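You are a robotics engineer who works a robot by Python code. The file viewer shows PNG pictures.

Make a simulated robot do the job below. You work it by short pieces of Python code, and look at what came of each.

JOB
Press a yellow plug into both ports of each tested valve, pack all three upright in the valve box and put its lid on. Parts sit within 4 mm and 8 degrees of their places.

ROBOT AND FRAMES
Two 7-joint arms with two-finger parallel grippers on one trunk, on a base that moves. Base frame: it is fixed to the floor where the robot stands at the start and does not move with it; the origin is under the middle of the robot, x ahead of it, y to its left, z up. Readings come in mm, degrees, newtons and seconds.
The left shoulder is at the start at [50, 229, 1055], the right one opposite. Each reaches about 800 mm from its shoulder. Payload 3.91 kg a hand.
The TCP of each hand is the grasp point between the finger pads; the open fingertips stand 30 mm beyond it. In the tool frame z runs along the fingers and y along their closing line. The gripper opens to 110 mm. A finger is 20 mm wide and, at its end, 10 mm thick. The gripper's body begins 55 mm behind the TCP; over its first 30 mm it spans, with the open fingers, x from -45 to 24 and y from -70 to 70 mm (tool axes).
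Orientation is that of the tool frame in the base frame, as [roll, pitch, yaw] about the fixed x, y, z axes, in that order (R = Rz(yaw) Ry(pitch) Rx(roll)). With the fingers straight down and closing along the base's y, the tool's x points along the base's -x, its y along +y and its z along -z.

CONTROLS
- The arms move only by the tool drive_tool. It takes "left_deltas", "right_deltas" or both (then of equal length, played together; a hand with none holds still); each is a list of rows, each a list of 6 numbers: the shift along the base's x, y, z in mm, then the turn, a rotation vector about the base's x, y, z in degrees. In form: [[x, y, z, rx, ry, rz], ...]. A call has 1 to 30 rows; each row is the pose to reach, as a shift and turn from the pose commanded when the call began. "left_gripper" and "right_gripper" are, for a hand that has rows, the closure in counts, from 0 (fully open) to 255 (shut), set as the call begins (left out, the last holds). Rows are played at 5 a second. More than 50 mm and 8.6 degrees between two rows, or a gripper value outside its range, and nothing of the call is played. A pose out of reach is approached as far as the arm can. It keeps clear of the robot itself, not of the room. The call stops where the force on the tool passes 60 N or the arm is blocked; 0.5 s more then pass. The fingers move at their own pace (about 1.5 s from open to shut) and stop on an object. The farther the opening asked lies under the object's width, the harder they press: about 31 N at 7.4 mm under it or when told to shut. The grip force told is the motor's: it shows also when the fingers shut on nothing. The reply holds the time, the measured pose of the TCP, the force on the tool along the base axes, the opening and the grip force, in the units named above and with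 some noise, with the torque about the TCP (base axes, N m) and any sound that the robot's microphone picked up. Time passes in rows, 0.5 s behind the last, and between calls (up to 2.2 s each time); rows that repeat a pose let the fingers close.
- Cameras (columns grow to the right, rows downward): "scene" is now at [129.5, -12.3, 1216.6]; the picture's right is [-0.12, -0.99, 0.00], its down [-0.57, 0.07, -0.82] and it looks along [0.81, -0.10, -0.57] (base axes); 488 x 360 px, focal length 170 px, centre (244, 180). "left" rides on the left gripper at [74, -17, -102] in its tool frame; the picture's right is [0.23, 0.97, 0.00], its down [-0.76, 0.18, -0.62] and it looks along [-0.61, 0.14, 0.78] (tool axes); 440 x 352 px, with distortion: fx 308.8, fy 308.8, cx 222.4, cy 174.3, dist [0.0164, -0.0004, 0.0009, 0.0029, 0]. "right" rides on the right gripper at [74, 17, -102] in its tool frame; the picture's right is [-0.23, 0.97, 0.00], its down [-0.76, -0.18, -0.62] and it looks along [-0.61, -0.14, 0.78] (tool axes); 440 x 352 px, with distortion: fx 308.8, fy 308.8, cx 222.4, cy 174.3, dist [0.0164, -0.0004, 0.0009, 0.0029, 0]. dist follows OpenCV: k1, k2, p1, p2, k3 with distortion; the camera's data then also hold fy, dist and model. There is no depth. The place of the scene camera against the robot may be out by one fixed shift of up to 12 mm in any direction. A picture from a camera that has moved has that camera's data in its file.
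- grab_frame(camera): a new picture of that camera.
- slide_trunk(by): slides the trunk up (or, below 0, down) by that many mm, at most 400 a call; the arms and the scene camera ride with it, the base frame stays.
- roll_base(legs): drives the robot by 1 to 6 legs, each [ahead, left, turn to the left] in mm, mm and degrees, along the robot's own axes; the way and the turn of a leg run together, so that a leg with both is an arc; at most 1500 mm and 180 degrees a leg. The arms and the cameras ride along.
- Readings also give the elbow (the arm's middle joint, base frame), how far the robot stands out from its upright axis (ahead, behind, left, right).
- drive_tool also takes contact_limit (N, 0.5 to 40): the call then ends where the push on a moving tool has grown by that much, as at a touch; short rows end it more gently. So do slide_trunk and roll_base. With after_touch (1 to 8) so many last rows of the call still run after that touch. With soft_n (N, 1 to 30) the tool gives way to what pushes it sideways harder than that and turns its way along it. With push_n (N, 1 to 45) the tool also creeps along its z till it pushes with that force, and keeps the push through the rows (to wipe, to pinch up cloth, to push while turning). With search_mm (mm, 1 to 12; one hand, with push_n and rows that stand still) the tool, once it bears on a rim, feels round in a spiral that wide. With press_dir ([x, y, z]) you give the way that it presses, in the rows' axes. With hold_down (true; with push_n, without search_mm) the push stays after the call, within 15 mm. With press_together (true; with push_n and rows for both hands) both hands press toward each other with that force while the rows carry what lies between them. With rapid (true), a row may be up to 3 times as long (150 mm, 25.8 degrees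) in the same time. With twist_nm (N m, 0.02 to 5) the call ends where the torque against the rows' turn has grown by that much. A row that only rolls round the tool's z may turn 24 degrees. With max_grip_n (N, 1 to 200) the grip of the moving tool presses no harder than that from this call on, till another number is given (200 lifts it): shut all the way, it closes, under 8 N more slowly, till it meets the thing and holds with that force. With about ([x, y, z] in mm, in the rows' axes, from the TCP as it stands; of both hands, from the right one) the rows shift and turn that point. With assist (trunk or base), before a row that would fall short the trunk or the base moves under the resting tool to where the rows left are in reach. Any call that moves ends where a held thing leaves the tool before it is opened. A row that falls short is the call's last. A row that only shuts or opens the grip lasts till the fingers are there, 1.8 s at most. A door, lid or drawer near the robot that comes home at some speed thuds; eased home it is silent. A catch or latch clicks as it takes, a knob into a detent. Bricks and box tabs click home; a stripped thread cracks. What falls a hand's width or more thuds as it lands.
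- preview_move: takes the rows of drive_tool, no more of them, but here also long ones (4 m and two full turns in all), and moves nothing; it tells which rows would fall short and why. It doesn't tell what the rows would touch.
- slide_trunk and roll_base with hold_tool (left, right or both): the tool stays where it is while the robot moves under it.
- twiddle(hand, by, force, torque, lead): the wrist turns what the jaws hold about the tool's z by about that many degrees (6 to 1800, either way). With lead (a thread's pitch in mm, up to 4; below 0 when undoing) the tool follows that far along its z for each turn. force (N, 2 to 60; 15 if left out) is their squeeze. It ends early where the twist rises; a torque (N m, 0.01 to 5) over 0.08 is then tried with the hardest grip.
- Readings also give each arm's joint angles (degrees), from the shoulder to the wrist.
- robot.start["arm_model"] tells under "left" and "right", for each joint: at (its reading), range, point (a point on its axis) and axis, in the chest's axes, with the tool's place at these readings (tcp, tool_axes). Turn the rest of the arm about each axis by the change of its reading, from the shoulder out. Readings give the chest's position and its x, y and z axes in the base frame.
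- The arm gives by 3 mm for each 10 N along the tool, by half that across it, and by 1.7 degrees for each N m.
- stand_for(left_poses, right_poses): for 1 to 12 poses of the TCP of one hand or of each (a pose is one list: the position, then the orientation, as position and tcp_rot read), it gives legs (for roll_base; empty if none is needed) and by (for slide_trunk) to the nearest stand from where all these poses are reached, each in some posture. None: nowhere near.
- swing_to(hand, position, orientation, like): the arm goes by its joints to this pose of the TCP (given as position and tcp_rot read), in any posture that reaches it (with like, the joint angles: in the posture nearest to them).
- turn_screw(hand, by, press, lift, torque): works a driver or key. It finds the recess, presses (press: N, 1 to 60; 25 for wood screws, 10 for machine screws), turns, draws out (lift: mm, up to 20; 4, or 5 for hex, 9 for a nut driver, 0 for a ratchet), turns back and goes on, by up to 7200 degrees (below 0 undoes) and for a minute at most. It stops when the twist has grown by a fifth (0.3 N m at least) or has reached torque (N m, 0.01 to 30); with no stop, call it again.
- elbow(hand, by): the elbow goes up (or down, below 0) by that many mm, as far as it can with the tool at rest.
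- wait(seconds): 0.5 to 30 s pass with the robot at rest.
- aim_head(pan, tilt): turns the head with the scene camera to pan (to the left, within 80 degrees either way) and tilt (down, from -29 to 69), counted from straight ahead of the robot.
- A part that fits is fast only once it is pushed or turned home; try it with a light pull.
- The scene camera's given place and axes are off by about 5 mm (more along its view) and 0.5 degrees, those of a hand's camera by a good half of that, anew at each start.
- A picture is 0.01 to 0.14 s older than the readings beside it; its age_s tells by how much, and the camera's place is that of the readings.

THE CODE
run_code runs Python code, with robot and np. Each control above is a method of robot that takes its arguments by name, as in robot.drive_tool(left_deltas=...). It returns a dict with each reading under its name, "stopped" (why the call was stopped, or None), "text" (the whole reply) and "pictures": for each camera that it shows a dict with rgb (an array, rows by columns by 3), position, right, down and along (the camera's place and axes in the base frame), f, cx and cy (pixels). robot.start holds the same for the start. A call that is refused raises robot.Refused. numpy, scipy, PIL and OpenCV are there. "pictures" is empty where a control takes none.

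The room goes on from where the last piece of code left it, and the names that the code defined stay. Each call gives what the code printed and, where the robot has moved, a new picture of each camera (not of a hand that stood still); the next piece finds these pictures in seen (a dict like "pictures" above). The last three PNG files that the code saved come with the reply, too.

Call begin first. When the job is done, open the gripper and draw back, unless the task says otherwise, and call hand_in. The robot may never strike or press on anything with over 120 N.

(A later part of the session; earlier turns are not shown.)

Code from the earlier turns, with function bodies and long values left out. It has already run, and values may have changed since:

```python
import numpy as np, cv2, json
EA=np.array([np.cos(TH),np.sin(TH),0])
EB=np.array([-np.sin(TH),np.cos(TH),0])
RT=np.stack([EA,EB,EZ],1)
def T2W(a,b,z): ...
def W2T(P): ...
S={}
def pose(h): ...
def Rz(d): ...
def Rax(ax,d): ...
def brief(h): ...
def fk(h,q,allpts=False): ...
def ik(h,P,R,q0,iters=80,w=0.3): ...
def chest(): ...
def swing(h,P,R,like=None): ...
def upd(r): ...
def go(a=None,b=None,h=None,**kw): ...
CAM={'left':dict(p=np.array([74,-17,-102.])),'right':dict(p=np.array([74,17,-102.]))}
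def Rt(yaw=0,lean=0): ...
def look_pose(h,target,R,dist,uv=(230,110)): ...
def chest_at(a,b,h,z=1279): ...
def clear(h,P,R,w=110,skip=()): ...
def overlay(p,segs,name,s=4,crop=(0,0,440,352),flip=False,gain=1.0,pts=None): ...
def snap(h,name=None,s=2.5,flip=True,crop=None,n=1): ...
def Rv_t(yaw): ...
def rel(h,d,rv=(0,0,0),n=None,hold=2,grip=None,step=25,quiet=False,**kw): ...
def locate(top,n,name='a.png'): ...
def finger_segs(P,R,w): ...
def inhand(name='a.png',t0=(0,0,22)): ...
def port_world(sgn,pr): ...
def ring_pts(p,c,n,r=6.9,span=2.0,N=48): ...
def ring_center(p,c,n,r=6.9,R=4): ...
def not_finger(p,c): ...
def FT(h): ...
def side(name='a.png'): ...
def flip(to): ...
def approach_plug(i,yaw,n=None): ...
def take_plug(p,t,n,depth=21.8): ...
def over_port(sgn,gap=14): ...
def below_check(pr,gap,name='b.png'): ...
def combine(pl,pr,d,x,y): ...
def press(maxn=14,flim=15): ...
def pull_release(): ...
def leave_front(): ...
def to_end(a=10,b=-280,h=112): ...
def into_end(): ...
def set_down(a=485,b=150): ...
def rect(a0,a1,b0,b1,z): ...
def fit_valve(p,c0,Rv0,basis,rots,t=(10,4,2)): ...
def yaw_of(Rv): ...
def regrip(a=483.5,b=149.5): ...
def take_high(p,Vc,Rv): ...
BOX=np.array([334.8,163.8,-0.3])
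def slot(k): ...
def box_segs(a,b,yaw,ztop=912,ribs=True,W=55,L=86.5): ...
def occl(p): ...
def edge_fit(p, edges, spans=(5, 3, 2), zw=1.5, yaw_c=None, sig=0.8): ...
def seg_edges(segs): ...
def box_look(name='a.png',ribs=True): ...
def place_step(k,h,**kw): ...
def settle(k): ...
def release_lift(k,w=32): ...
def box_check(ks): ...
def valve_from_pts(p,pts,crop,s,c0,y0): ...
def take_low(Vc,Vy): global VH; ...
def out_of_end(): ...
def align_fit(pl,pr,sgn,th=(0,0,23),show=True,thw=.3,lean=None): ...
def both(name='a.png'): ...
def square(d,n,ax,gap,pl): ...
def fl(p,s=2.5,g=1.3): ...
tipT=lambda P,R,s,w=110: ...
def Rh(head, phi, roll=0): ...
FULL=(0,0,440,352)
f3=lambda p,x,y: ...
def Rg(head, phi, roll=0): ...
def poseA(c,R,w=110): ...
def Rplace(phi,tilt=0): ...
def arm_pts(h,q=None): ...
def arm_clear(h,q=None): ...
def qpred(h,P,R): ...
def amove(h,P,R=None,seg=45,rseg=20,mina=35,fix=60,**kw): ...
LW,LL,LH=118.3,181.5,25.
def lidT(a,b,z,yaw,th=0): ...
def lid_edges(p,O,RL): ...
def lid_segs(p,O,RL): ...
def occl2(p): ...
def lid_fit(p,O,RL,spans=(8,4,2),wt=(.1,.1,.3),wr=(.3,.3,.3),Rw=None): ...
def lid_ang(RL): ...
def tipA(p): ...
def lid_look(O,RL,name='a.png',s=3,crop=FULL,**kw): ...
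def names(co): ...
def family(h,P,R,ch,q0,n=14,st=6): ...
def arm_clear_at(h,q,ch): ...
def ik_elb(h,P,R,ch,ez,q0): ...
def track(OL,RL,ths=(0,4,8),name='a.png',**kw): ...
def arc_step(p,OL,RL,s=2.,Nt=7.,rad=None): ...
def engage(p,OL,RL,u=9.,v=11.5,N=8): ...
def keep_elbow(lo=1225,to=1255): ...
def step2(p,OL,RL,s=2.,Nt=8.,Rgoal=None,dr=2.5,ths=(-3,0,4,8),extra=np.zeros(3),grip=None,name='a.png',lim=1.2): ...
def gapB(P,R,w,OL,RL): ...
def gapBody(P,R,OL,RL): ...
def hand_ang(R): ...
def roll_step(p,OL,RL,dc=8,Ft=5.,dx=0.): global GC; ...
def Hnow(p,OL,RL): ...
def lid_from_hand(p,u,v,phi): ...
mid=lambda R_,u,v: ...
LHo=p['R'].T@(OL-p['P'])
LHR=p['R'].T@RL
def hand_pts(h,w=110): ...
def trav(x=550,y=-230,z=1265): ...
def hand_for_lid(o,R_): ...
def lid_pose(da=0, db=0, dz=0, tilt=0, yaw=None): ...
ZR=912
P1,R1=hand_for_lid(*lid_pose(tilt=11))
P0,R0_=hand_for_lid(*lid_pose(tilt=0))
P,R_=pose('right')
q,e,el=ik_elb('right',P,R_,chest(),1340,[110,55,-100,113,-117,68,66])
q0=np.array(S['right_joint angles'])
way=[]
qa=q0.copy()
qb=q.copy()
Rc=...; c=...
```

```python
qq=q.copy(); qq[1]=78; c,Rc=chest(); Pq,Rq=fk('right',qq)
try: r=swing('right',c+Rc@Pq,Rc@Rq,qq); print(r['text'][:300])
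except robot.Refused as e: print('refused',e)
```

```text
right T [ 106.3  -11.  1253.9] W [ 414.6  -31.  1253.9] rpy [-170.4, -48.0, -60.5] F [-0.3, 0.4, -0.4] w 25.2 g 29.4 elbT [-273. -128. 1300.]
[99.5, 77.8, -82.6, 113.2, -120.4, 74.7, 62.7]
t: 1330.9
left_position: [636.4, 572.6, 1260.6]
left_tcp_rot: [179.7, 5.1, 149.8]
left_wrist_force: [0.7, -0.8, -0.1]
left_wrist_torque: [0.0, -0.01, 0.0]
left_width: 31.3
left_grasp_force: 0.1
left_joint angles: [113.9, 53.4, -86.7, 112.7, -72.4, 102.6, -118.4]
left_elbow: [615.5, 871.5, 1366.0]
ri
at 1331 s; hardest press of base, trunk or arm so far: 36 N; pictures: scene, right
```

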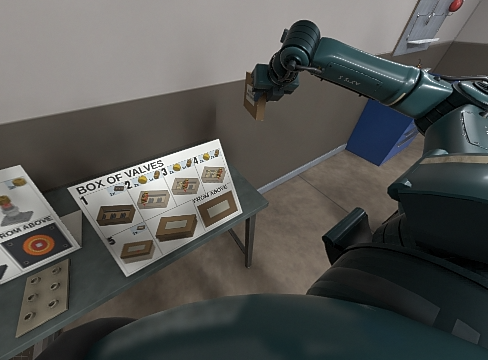

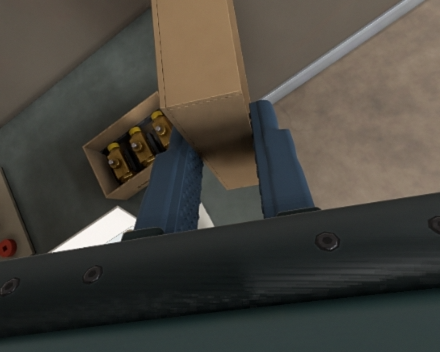

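```python
P,R_=trav(540,-230,1270); amove('right',P,R_,seg=70)
upd(robot.aim_head(pan=0,tilt=40))
go(-345,-270); go(h=86); go(-45,-365); go(-45,-360,86)
brief('right'); print(S['right_joint angles'],arm_clear('right'))
upd(robot.aim_head(pan=-35,tilt=42))
```

```text
off by [-1.7  0.1  2.8]
right T [ 129.2  171.7 1272.8] W [ 528.1  114.  1272.8] rpy [179.9, -50.0, -30.0] F [-0.6, 0.6, 0.3] w 25.2 g 30.3 elbT [-177.  -77. 1331.]
   clear (64.4, 'card1') arm (277.8, 'card1') min 276.6 [105.7, 56.6, -86.7, 115.0, -118.4, 75.2, 61.4]
base [-347.9 -263.9    0.1] [-100.1, -12.9, -30.6] [568.0, 295.0, 528.0, 539.0]
base [-347.8 -264.1   84.3] [-103.3, -15.9, 53.3] [568.0, 295.0, 527.0, 539.0]
base [ -38.1 -364.    84.6] [105.7, -261.3, 53.6] [569.0, 295.0, 528.0, 539.0]
base [ -45.1 -358.7   86. ] [104.5, -252.9, 54.9] [568.0, 295.0, 527.0, 539.0]
right T [ 223.7  160.9 1271.2] W [ 603.6   56.2 1271.2] rpy [179.9, -50.1, 55.4] F [0.7, 0.2, 0.3] w 25.2 g 29.8 elbT [ 446. -163. 1330.]
[105.6, 56.6, -86.8, 115.1, -118.6, 75.2, 61.5] (93.4, 'wall')
at 1354 s; hardest press of base, trunk or arm so far: 36 N; pictures: scene, right, left
```

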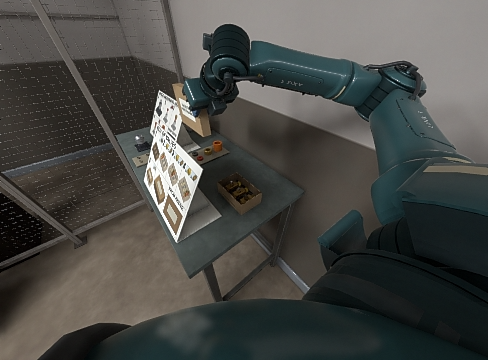

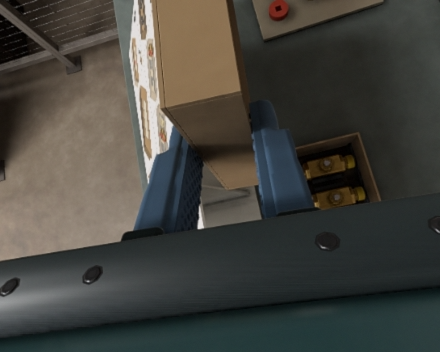

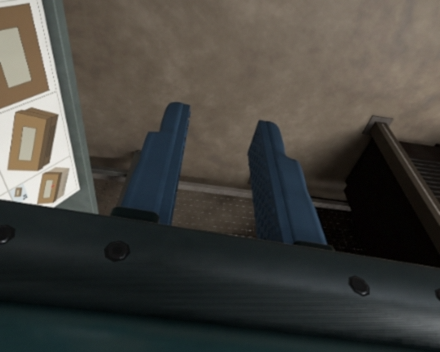

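```python
amove('right',T2W(345,120,1240),Rg(90,40,0),seg=45,fix=0)
amove('right',T2W(360,70,1090),Rg(90,35,0),seg=40,fix=0)
P,R_=hand_for_lid(*lid_pose(dz=95,tilt=12)); print(W2T(P))
amove('right',P,R_,seg=40,rseg=13,fix=0)
p=snap('right',n=3); overlay(p,lid_segs(p,p['P']+p['R']@LHo,p['R']@LHR)+box_segs(*BOX,ribs=False),'a.png',3,FULL,False,1.5);
```

```text
off by [2.4 1.8 0.1]
right T [ 343.7  119.1 1240.3] W [ 685.1  -41.3 1240.3] rpy [-180.0, -50.0, 59.0] F [0.7, 0.2, -0.2] w 25.2 g 29.7 elbT [ 492. -278. 1292.]
   clear (75.2, 'card1') arm (47.0, 'wall') min 47.0 [100.1, 80.4, -84.9, 118.0, -111.1, 61.7, 39.3]
right T [ 359.5   68.9 1089.4] W [ 672.8  -92.5 1089.4] rpy [179.6, -54.8, 59.7] F [-0.3, -0.2, -0.1] w 25.2 g 29.4 elbT [ 496. -344. 1275.]
   clear (97.6, 'box') arm (43.5, 'wall') min 43.2 [80.2, 92.5, -97.5, 127.2, -148.0, 35.6, 61.1]
[ 354.58   66.44 1035.11]
right T [ 353.2   67.  1035.4] W [ 666.5  -90.9 1035.4] rpy [-100.3, 6.7, 3.7] F [0.1, 1.4, -0.2] w 25.2 g 30.1 elbT [ 497. -314. 1261.]
   clear (63.6, 'box') arm (44.0, 'wall') min 43.3 [81.5, 86.1, -122.1, 99.9, 40.5, 35.7, -52.8]
at 1367 s; hardest press of base, trunk or arm so far: 36 N; pictures: scene, right, a.png
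```

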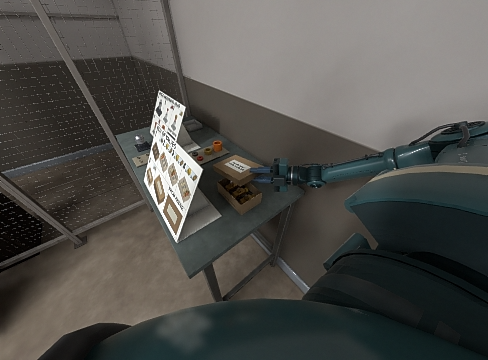

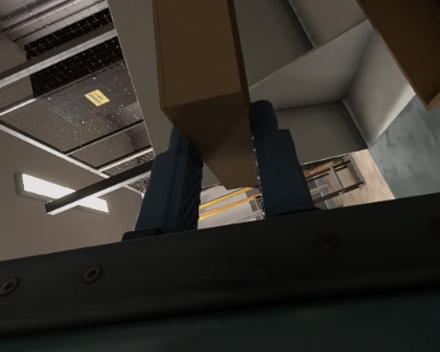

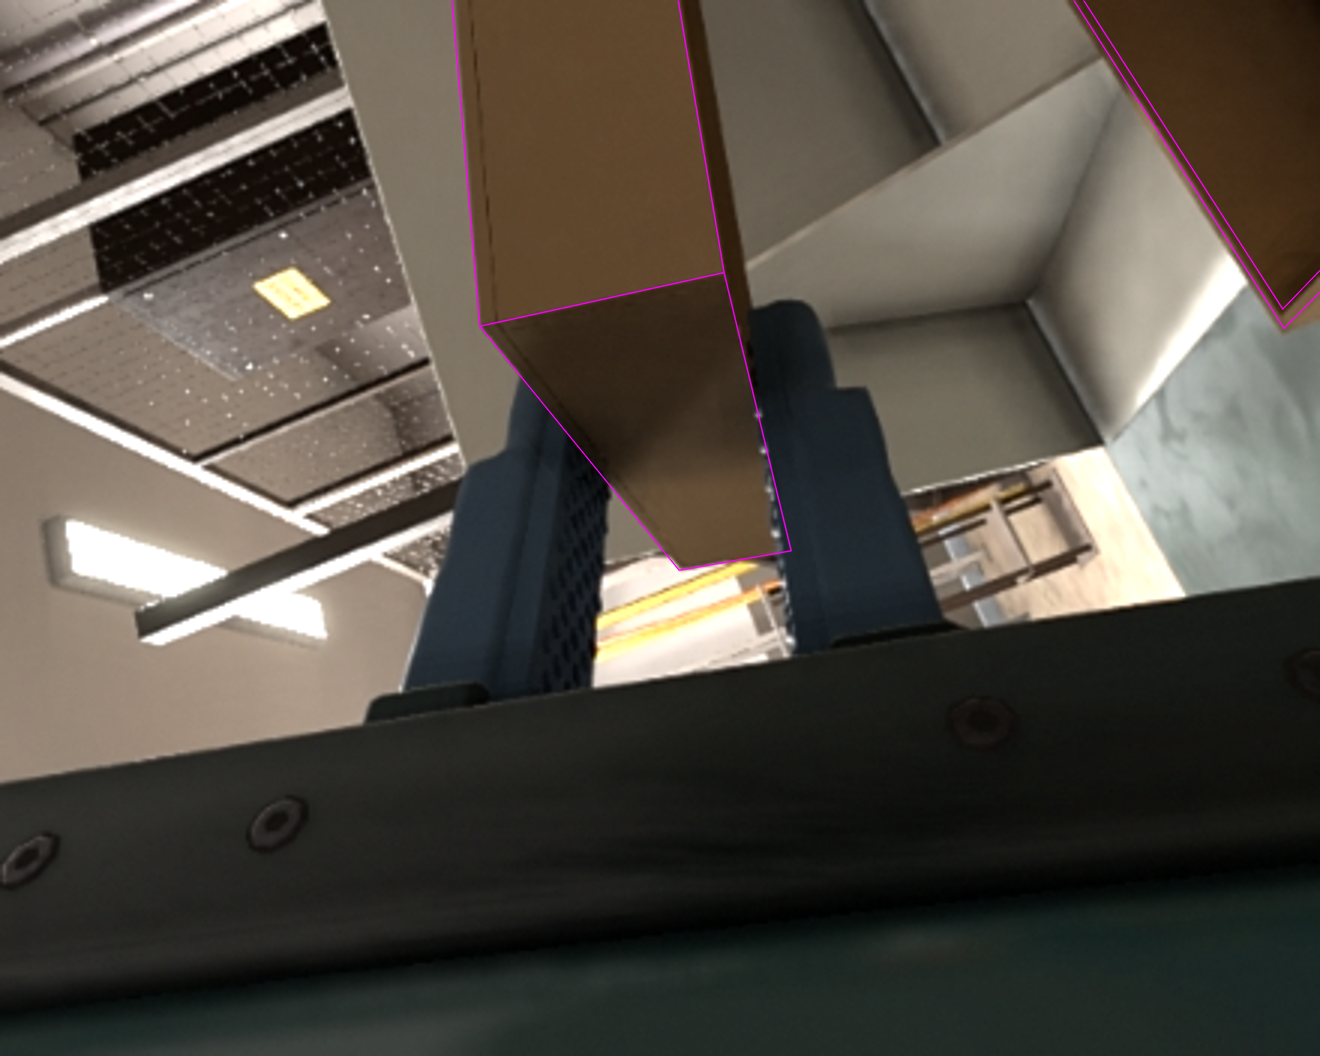

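```python
RV=Rt(45,10); PV_=look_pose('left',T2W(330,160,930),RV,360,(220,105)); print(W2T(PV_),clear('left',PV_,RV,110),qpred('left',PV_,RV).round(0))
amove('left',T2W(-50,-10,1230),Rt(65,5),seg=90,grip=0,w=110,fix=0)
amove('left',PV_+[0,0,110],RV,seg=70,fix=0)
amove('left',PV_,RV,seg=55,fix=0)
q1_=snap('left',n=3); p=snap('right')
overlay(q1_,lid_segs(q1_,p['P']+p['R']@LHo,p['R']@LHR)+box_segs(*BOX,ribs=False),'a.png',4,(60,0,390,230),True,1.5);
```

```text
[ 258.68   65.78 1134.61] (28.2, 'card1') [  97.  -22.  -91.   35.  -87.   83. -150.]
  off by [ 0.2 -1.  -3.7]
left T [ -51.8   -7.9 1230. ] W [ 280.5   52.8 1230. ] rpy [179.9, 5.3, -145.8] F [0.3, -0.4, -0.1] w 109.9 g 0.0 elbT [-355.  -17. 1388.]
   clear (237.9, 'card1') arm (349.0, 'card1') min 349.0 [111.0, 23.9, -84.9, 113.0, -71.9, 92.9, -110.2]
  off by [0.1 0.  3.8]
Traceback (most recent call last):
  File "code201", line 3, in <module>
    amove('left',PV_+[0,0,110],RV,seg=70,fix=0)
    ~~~~~^^^^^^^^^^^^^^^^^^^^^^^^^^^^^^^^^^^^^^
Exception: left hand would fall short: row 1, 2 (row 1: joint 2 at its end (1 is at the shoulder); short by 32.0 mm and 2.0 degrees; no clear posture reaches the last pose from here; it does with the base 0.0 mm ahead and -100.0 to the left; it does with the tool turned by [7.0, -29.0, 0.0] degrees about the base axes; with assist the robot looks for a place from which the rows are in reach)
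at 1375 s; hardest press of base, trunk or arm so far: 36 N; pictures: scene, left
```

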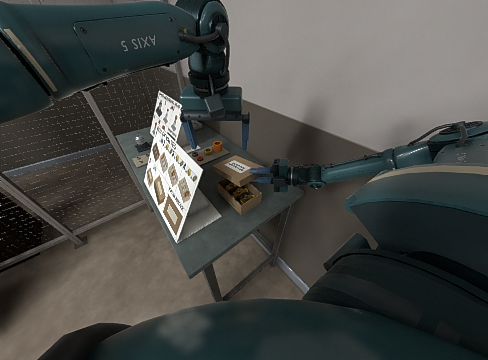

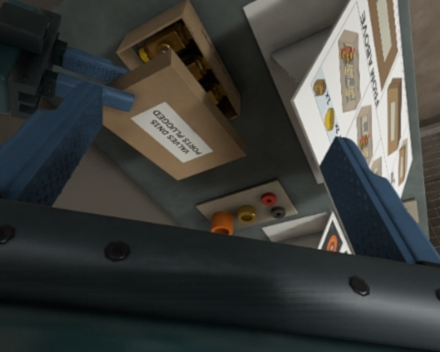

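```python
brief('left'); print(S['left_joint angles'])
c,Rc=chest()
for hd,ln,ds in [(45,25,370),(48,30,340),(50,30,380),(52,35,350),(50,25,400)]:
    R_=Rt(hd,ln); P=look_pose('left',T2W(330,160,915),R_,ds,(220,100)); q,ep,er=ik('left',Rc.T@(P-c),Rc.T@R_,S['left_joint angles'],60,0.1)
    print(hd,ln,ds,W2T(P).round(0),'cam',W2T(P+R_@CAM['left']['p']).round(0),clear('left',P,R_,110),q.round(0),round(ep,1),arm_clear('left',q))
```

```text
left T [ 196.5   52.5 1242.7] W [ 524.6  -22.9 1242.7] rpy [-179.8, 8.8, -161.8] F [0.0, 0.3, 0.0] w 109.9 g 0.0 elbT [-110.  -53. 1388.]
[113.4, -23.7, -91.4, 48.9, -71.8, 88.8, -143.6]
45 25 370 [ 221.   28. 1093.] cam [ 155.  -62. 1154.] (30.0, 'card1') [  96.  -18.  -99.   74. -103.   66. -123.] 0.0 (146.6, 'card1')
48 30 340 [ 232.   32. 1060.] cam [ 168.  -65. 1111.] (30.4, 'card1') [  91.  -20. -102.   74. -114.   64. -115.] 0.0 (128.3, 'card1')
50 30 380 [ 219.    1. 1083.] cam [ 158.  -98. 1135.] (57.9, 'card1') [  96.  -19. -101.   83. -112.   67. -107.] 0.0 (169.1, 'card1')
52 35 350 [ 230.    8. 1051.] cam [ 170.  -96. 1092.] (51.5, 'card1') [  90.  -20. -104.   81. -123.   66. -101.] 0.0 (153.3, 'card1')
50 25 400 [ 220.    0. 1112.] cam [ 162.  -95. 1174.] (60.3, 'card1') [ 100.  -20.  -98.   79. -102.   70. -113.] 0.0 (183.3, 'card1')
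at 1375 s; hardest press of base, trunk or arm so far: 36 N; pictures: none, as the robot has not moved
```

```python
RV=Rt(52,34); PV_=look_pose('left',T2W(330,160,915),RV,355,(220,100)); print(W2T(PV_))
amove('left',T2W(190,0,1200),Rt(52,22),seg=40,fix=0)
amove('left',PV_,RV,seg=40,fix=0)
q1_=snap('left',n=3); p=snap('right')
overlay(q1_,lid_segs(q1_,p['P']+p['R']@LHo,p['R']@LHR)+box_segs(*BOX,ribs=False),'a.png',4,(60,0,390,230),True,1.5);
```

```text
[ 228.73    6.63 1056.4 ]
left T [ 189.9   -2.6 1200.7] W [ 490.6  -66.8 1200.7] rpy [179.9, 21.9, -158.8] F [-1.2, -0.2, 0.3] w 109.9 g 0.0 elbT [-152.  -38. 1416.]
   clear (90.9, 'card1') arm (254.3, 'card1') min 254.3 [117.4, -15.3, -96.6, 81.4, -81.2, 70.6, -116.1]
  off by [1.2 1.3 2.6]
  off by [ 3.3 -1.9 -0.2]
left T [ 232.6    6.7 1056.2] W [ 532.   -80.7 1056.2] rpy [-179.9, 34.0, -158.6] F [0.5, 0.8, 0.6] w 109.9 g 0.1 elbT [-110.  -31. 1316.]
   clear (53.3, 'card1') arm (156.8, 'card1') min 156.8 [99.4, -23.4, -109.6, 80.2, -113.2, 59.2, -97.5]
at 1381 s; hardest press of base, trunk or arm so far: 36 N; pictures: scene, left, a.png
```

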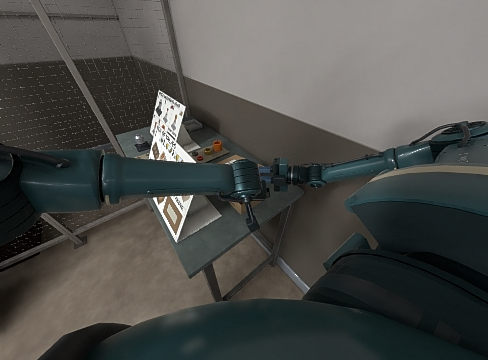

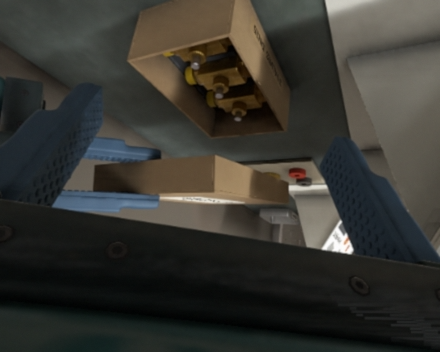

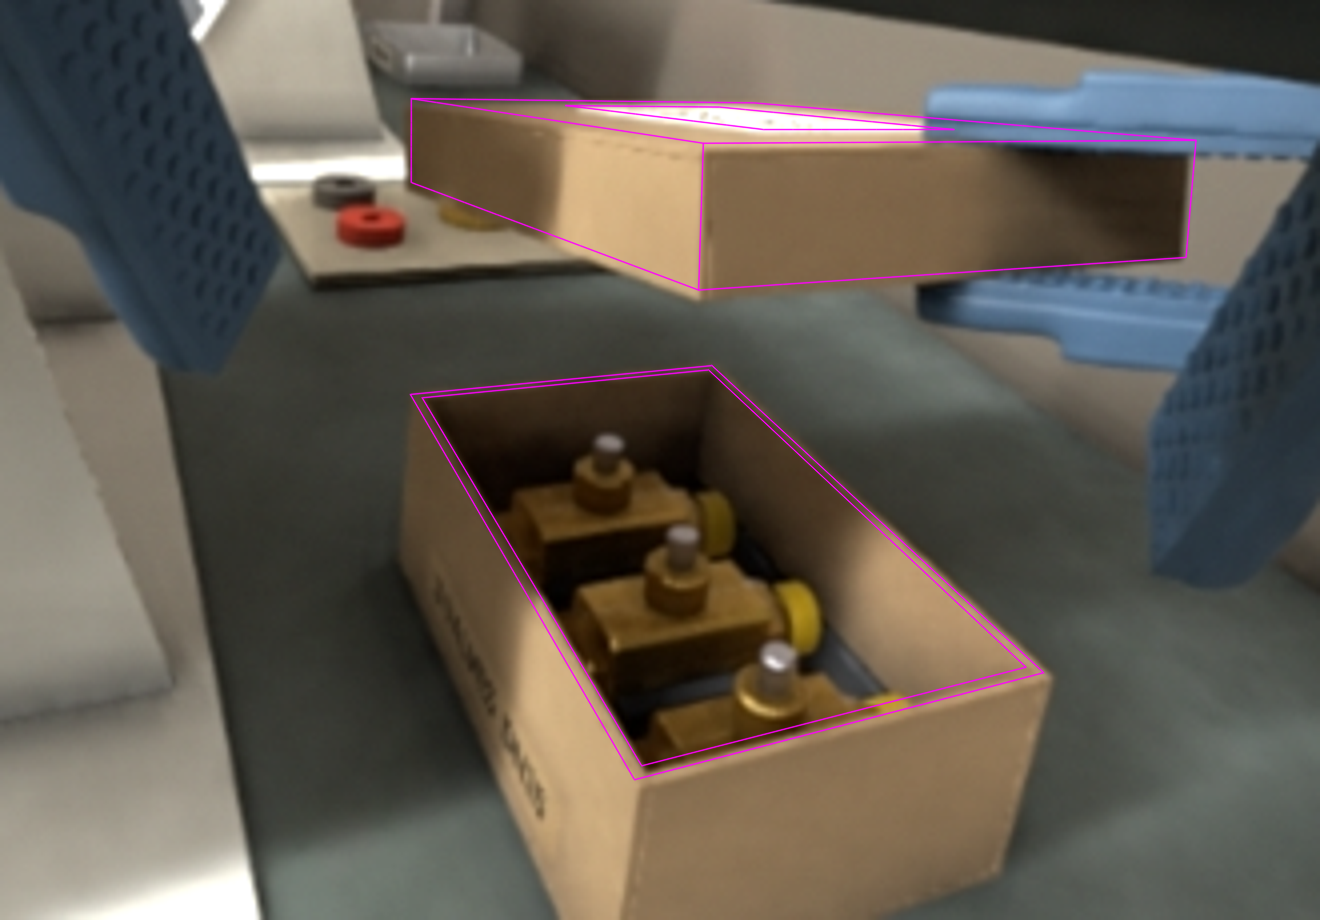

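```python
def box_edges():
    s=box_segs(*BOX,ribs=False); top=s[0]; E=[(top[i],top[i+1]) for i in range(4)]; bot=top-[0,0,60]
    return top,bot
def view2(name='a.png',crop=(110,10,350,190),s=5.5):
    q=snap('left',n=3); p=snap('right',n=2); o_,R_=p['P']+p['R']@LHo,p['R']@LHR
    top,bot=box_edges(); segs=lid_segs(q,o_,R_)+[top,bot]+[np.array([top[i],bot[i]]) for i in range(4)]
    overlay(q,segs,name,s,crop,True,1.4); overlay(p,lid_segs(p,o_,R_)+[top,bot],'b.png',3,FULL,False,1.6)
    Y=Rv_t(BOX[2]); cb=T2W(BOX[0],BOX[1],ZR)
    print('lid bottom corners rel. rim centre',[((o_+R_@np.array([u,v,0])-cb)@Y).round(1) for v in(0,LL) for u in(0,LW)],'ang',lid_ang(R_),'F',FT('right'))
    return q,p,o_,R_
P,R_=hand_for_lid(*lid_pose(dz=32,db=6,tilt=12)); amove('right',P,R_,seg=25,fix=0,skip=('box',))
q1_,p,o_,R_=view2()
```

```text
right T [354.9  71.6 973.6] W [670.3 -87.8 973.6] rpy [-100.0, 6.8, 3.7] F [-0.3, 0.4, -0.9] w 25.2 g 29.4 elbT [ 489. -267. 1240.]
   clear (58.4, 'table') arm (51.1, 'wall') min 44.4 [71.0, 76.4, -122.5, 89.6, 51.6, 44.9, -63.3]
lid bottom corners rel. rim centre [array([-59.5, -86. ,  47. ]), array([ 58.8, -86.1,  46.9]), array([-59.3,  91.6,   9.4]), array([59. , 91.4,  9.4])] ang [ -0.  -11.9  -0.4] F [-0.  -0.1 -0.4]
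at 1384 s; hardest press of base, trunk or arm so far: 36 N; pictures: scene, right, a.png, b.png
```

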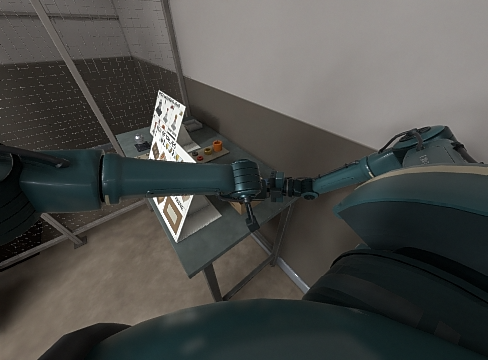

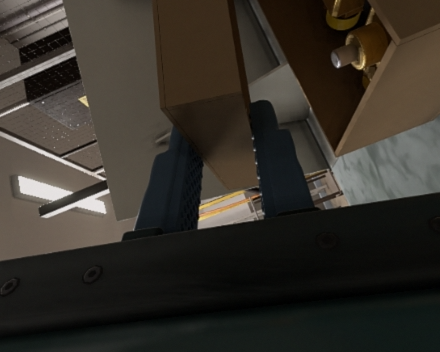

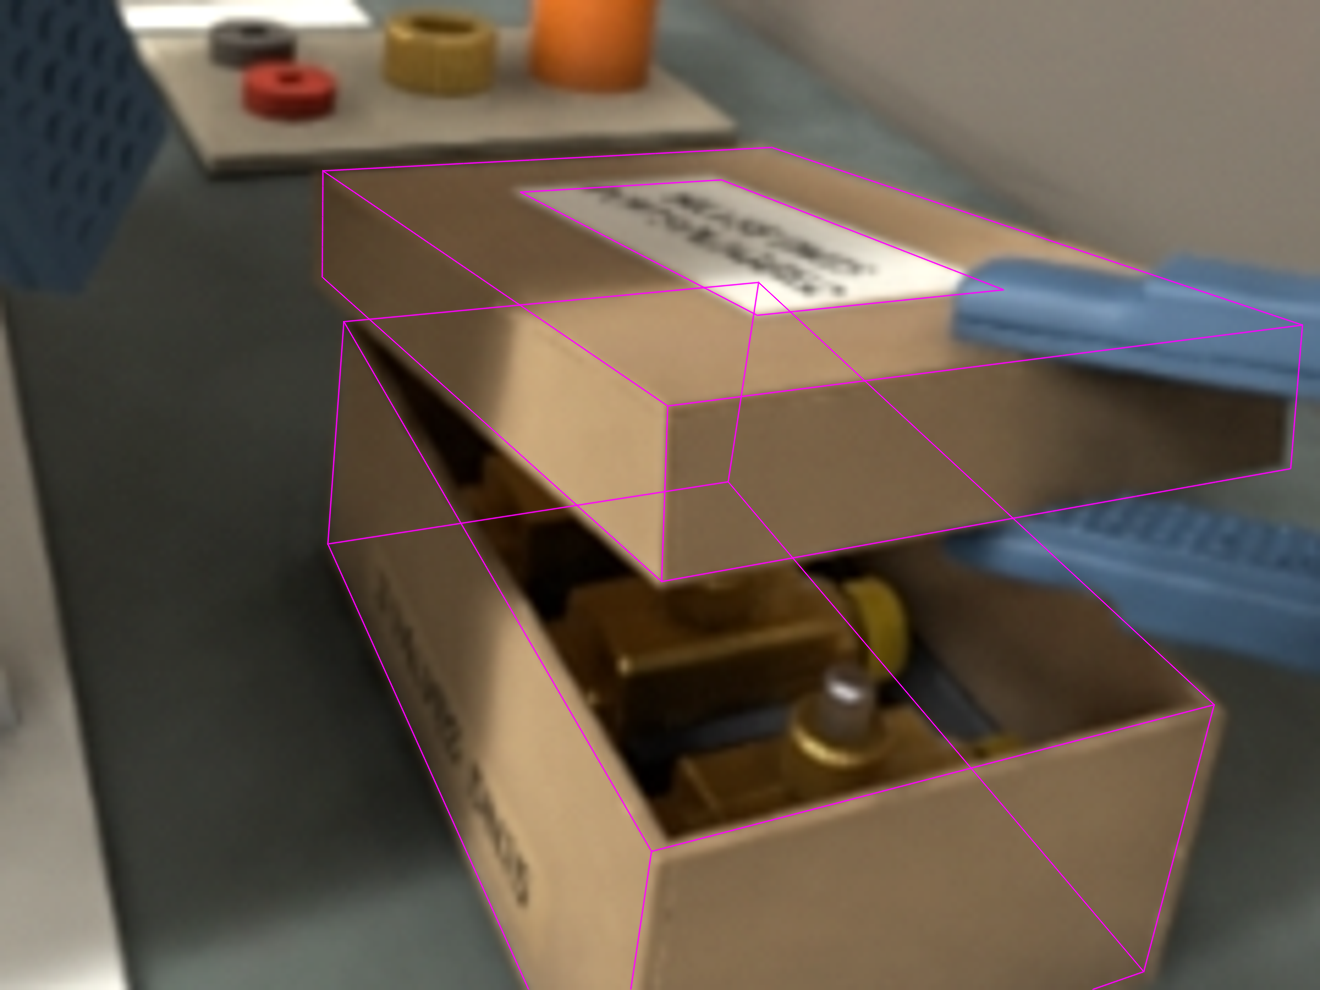

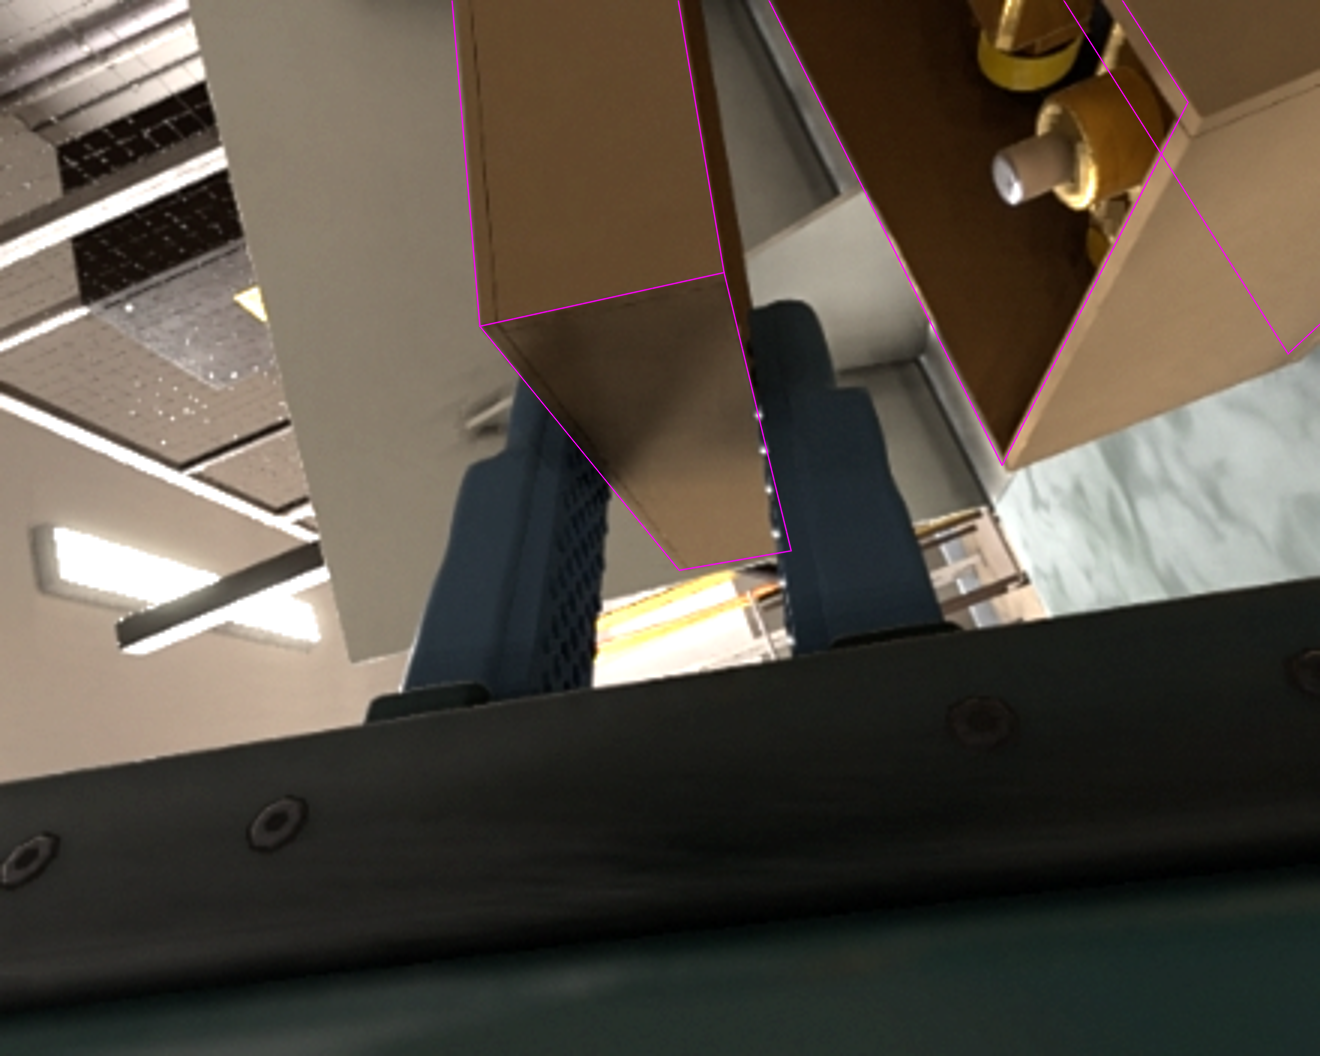

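```python
rel('right',0.3*EA-1.5*EB+[0,0,-6],(0,0,-0.3),quiet=True,hold=3); print(FT('right'),S['right_wrist_torque'])
for i in range(3):
    rel('right',[0,0,-5],quiet=True,hold=3,n=2); print(W2T(S['right_position']).round(1),FT('right'),S['right_wrist_torque'])
    if FT('right')[2]>0.6: break
q1_,p,o_,R_=view2()
```

```text
[ 0.9  0.1 -0.9] [-0.02, 0.02, 0.02]
[354.1  69.9 962.9] [-0.4  0.1  0.8] [0.03, -0.03, -0.05]
lid bottom corners rel. rim centre [array([-59.6, -88.3,  37.5]), array([ 58.7, -88.5,  37.4]), array([-59.4,  89.4,   0.5]), array([58.9, 89.2,  0.4])] ang [ -0.1 -11.8  -0.4] F [ 0.4  0.  -0.3]
at 1387 s; hardest press of base, trunk or arm so far: 36 N; pictures: scene, right, a.png, b.png
```

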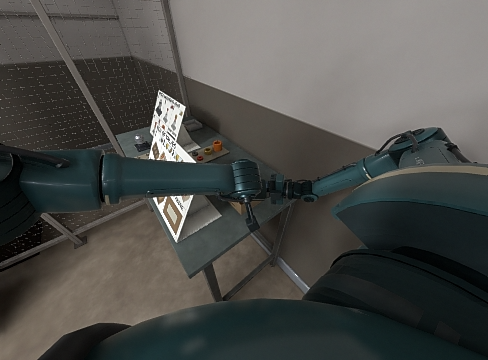

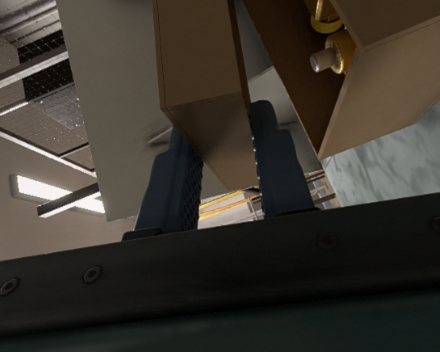

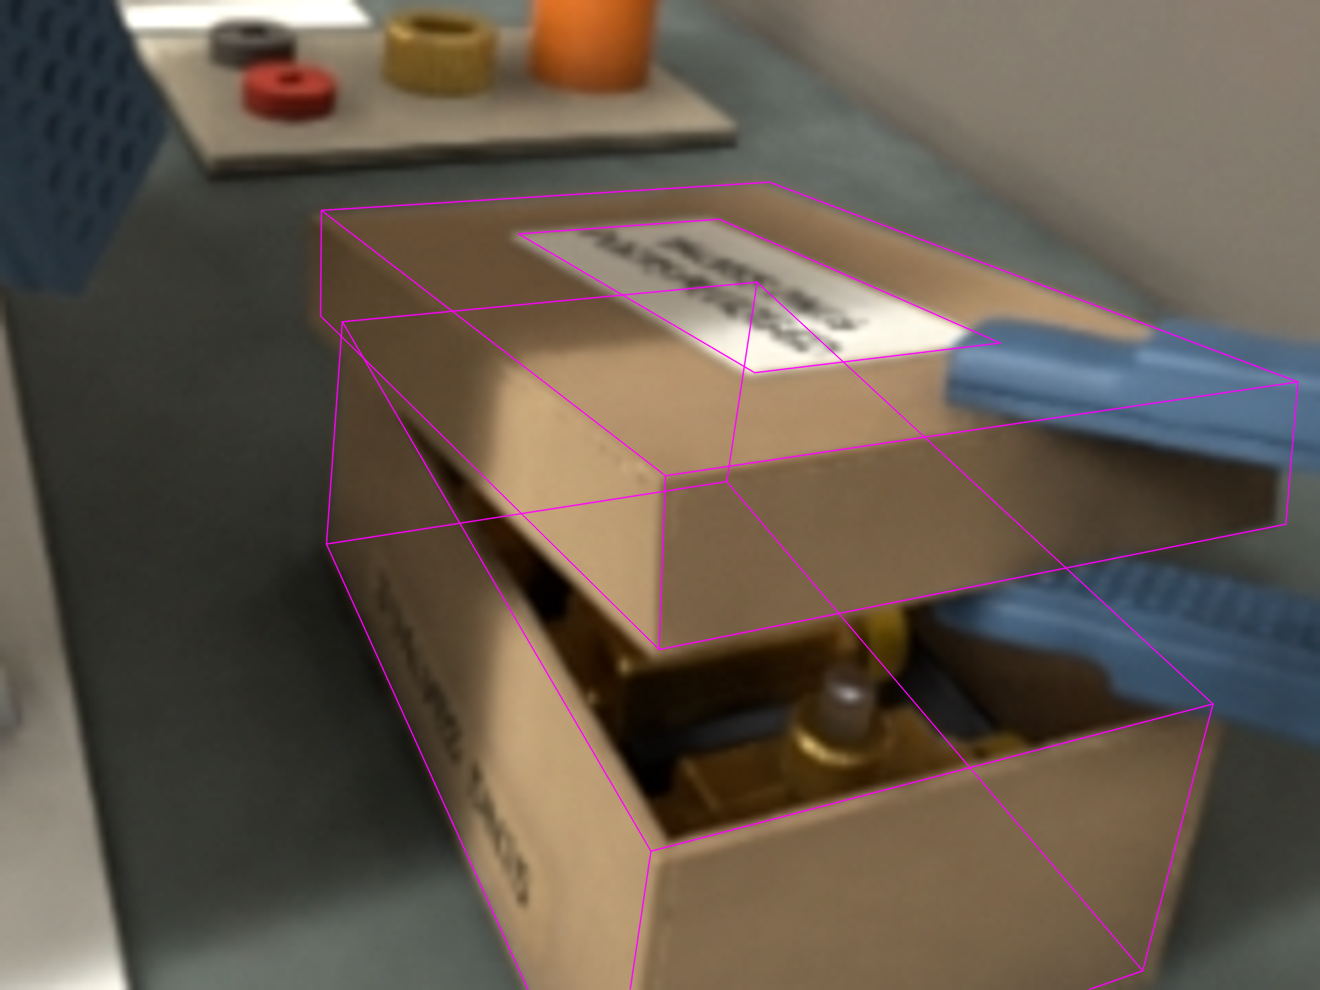

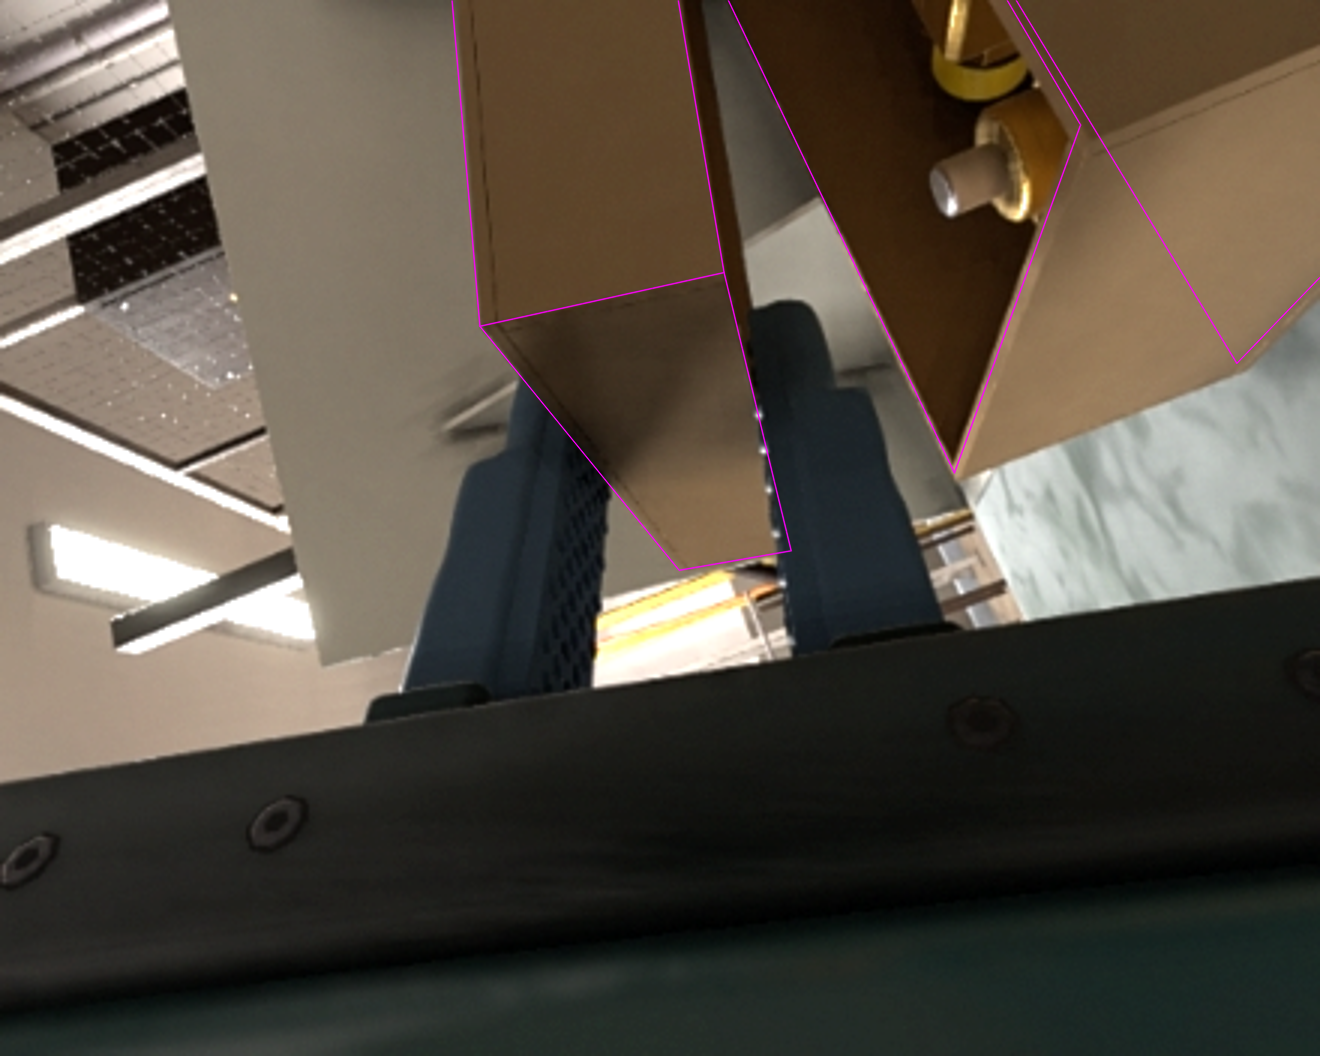

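```python
rel('right',1.3*EA+1.5*EB+[0,0,1],quiet=True,hold=3); print(FT('right'),S['right_wrist_torque'])
for i in range(3):
    rel('right',[0,0,-4],quiet=True,hold=4,n=2); print(W2T(S['right_position']).round(1),FT('right'),S['right_wrist_torque'])
    if FT('right')[2]>1.0: break
q1_,p,o_,R_=view2()
```

```text
[-0.3  0.3  0.1] [-0.05, 0.01, -0.01]
[354.5  73.5 962.6] [-0.1  0.5  3. ] [0.33, -0.33, -0.03]
lid bottom corners rel. rim centre [array([-59.3, -85.1,  35.5]), array([ 59. , -85.4,  35.7]), array([-58.9,  92.8,  -0.1]), array([59.4, 92.6,  0.1])] ang [  0.1 -11.3  -0.4] F [0.3 0.3 2.5]
at 1391 s; hardest press of base, trunk or arm so far: 36 N; pictures: scene, a.png, b.png
```

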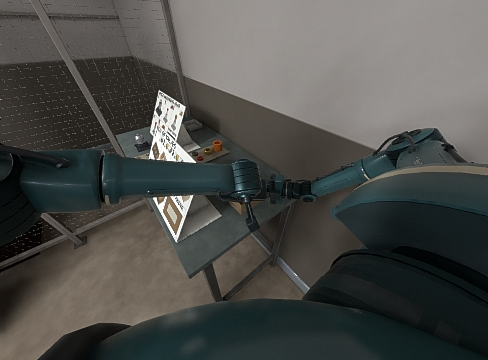

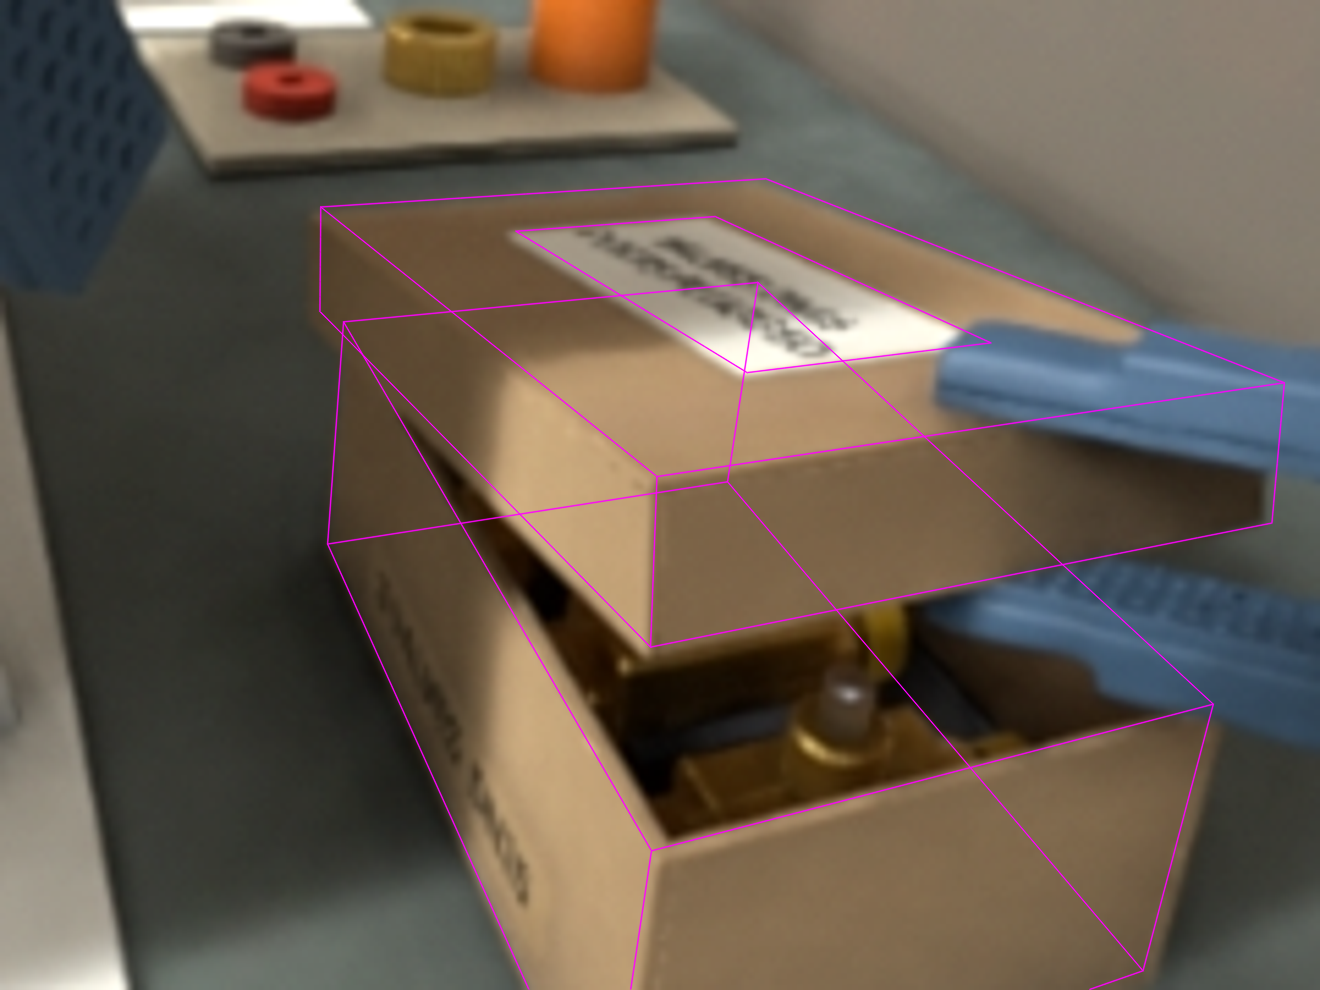

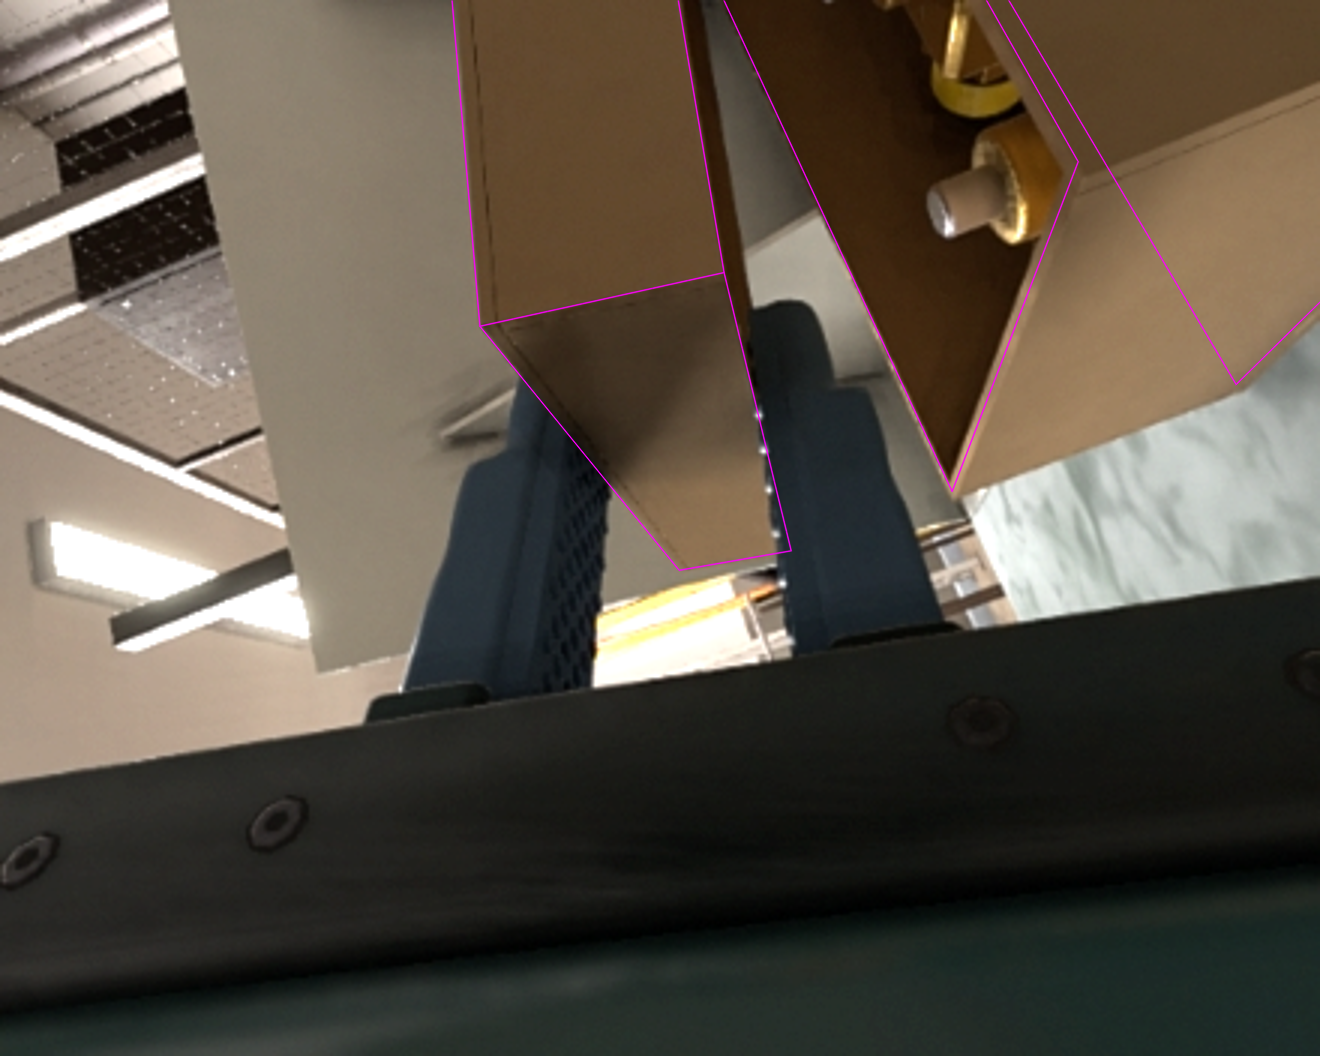

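```python
def where(F0=np.array([0,0,-.5]),T0=None):
    f=FT('right')-F0; t=np.array(S['right_wrist_torque'])@RT*1000-(np.array([-55.,-15,0]) if T0 is None else T0)
    return (np.array([-t[1],t[0]])/f[2]+W2T(S['right_position'])[:2]).round(0) if f[2]>1.2 else None
print(where())
rel('right',[0,0,5.5],quiet=True,hold=3); print(FT('right'),np.array(S['right_wrist_torque'])@RT)
rel('right',1.0*EA-0.5*EB,(0,0,-0.4),quiet=True,hold=3)
for i in range(4):
    rel('right',[0,0,-3],quiet=True,hold=4,n=2); print(W2T(S['right_position']).round(1),FT('right'),np.array(S['right_wrist_torque'])@RT,where())
    if FT('right')[2]>1.0: break
q1_,p,o_,R_=view2()
```

```text
[385. 260.]
[ 0.4 -0.3  0.1] [ 0.07 -0.03  0.02]
[355.2  71.7 961.5] [0.7 0.3 0.5] [-0.02 -0.    0.01] None
[355.1  71.5 958.7] [ 0.  -0.4 -0.1] [-0.06 -0.02  0.03] None
[354.2  72.6 956.4] [ 0.4 -0.5 -0.4] [-0.02 -0.03 -0.07] None
[355.6  73.3 952.3] [ 0.   0.  -0.1] [-0.03  0.02 -0.02] None
lid bottom corners rel. rim centre [array([-59. , -84.3,  26.7]), array([ 59.3, -85.6,  26.5]), array([-57.1,  93.1, -12. ]), array([ 61.2,  91.8, -12.1])] ang [ -0.1 -12.3  -0.9] F [-0.1  1.   0.5]
at 1399 s; hardest press of base, trunk or arm so far: 36 N; pictures: scene, right, a.png, b.png
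```

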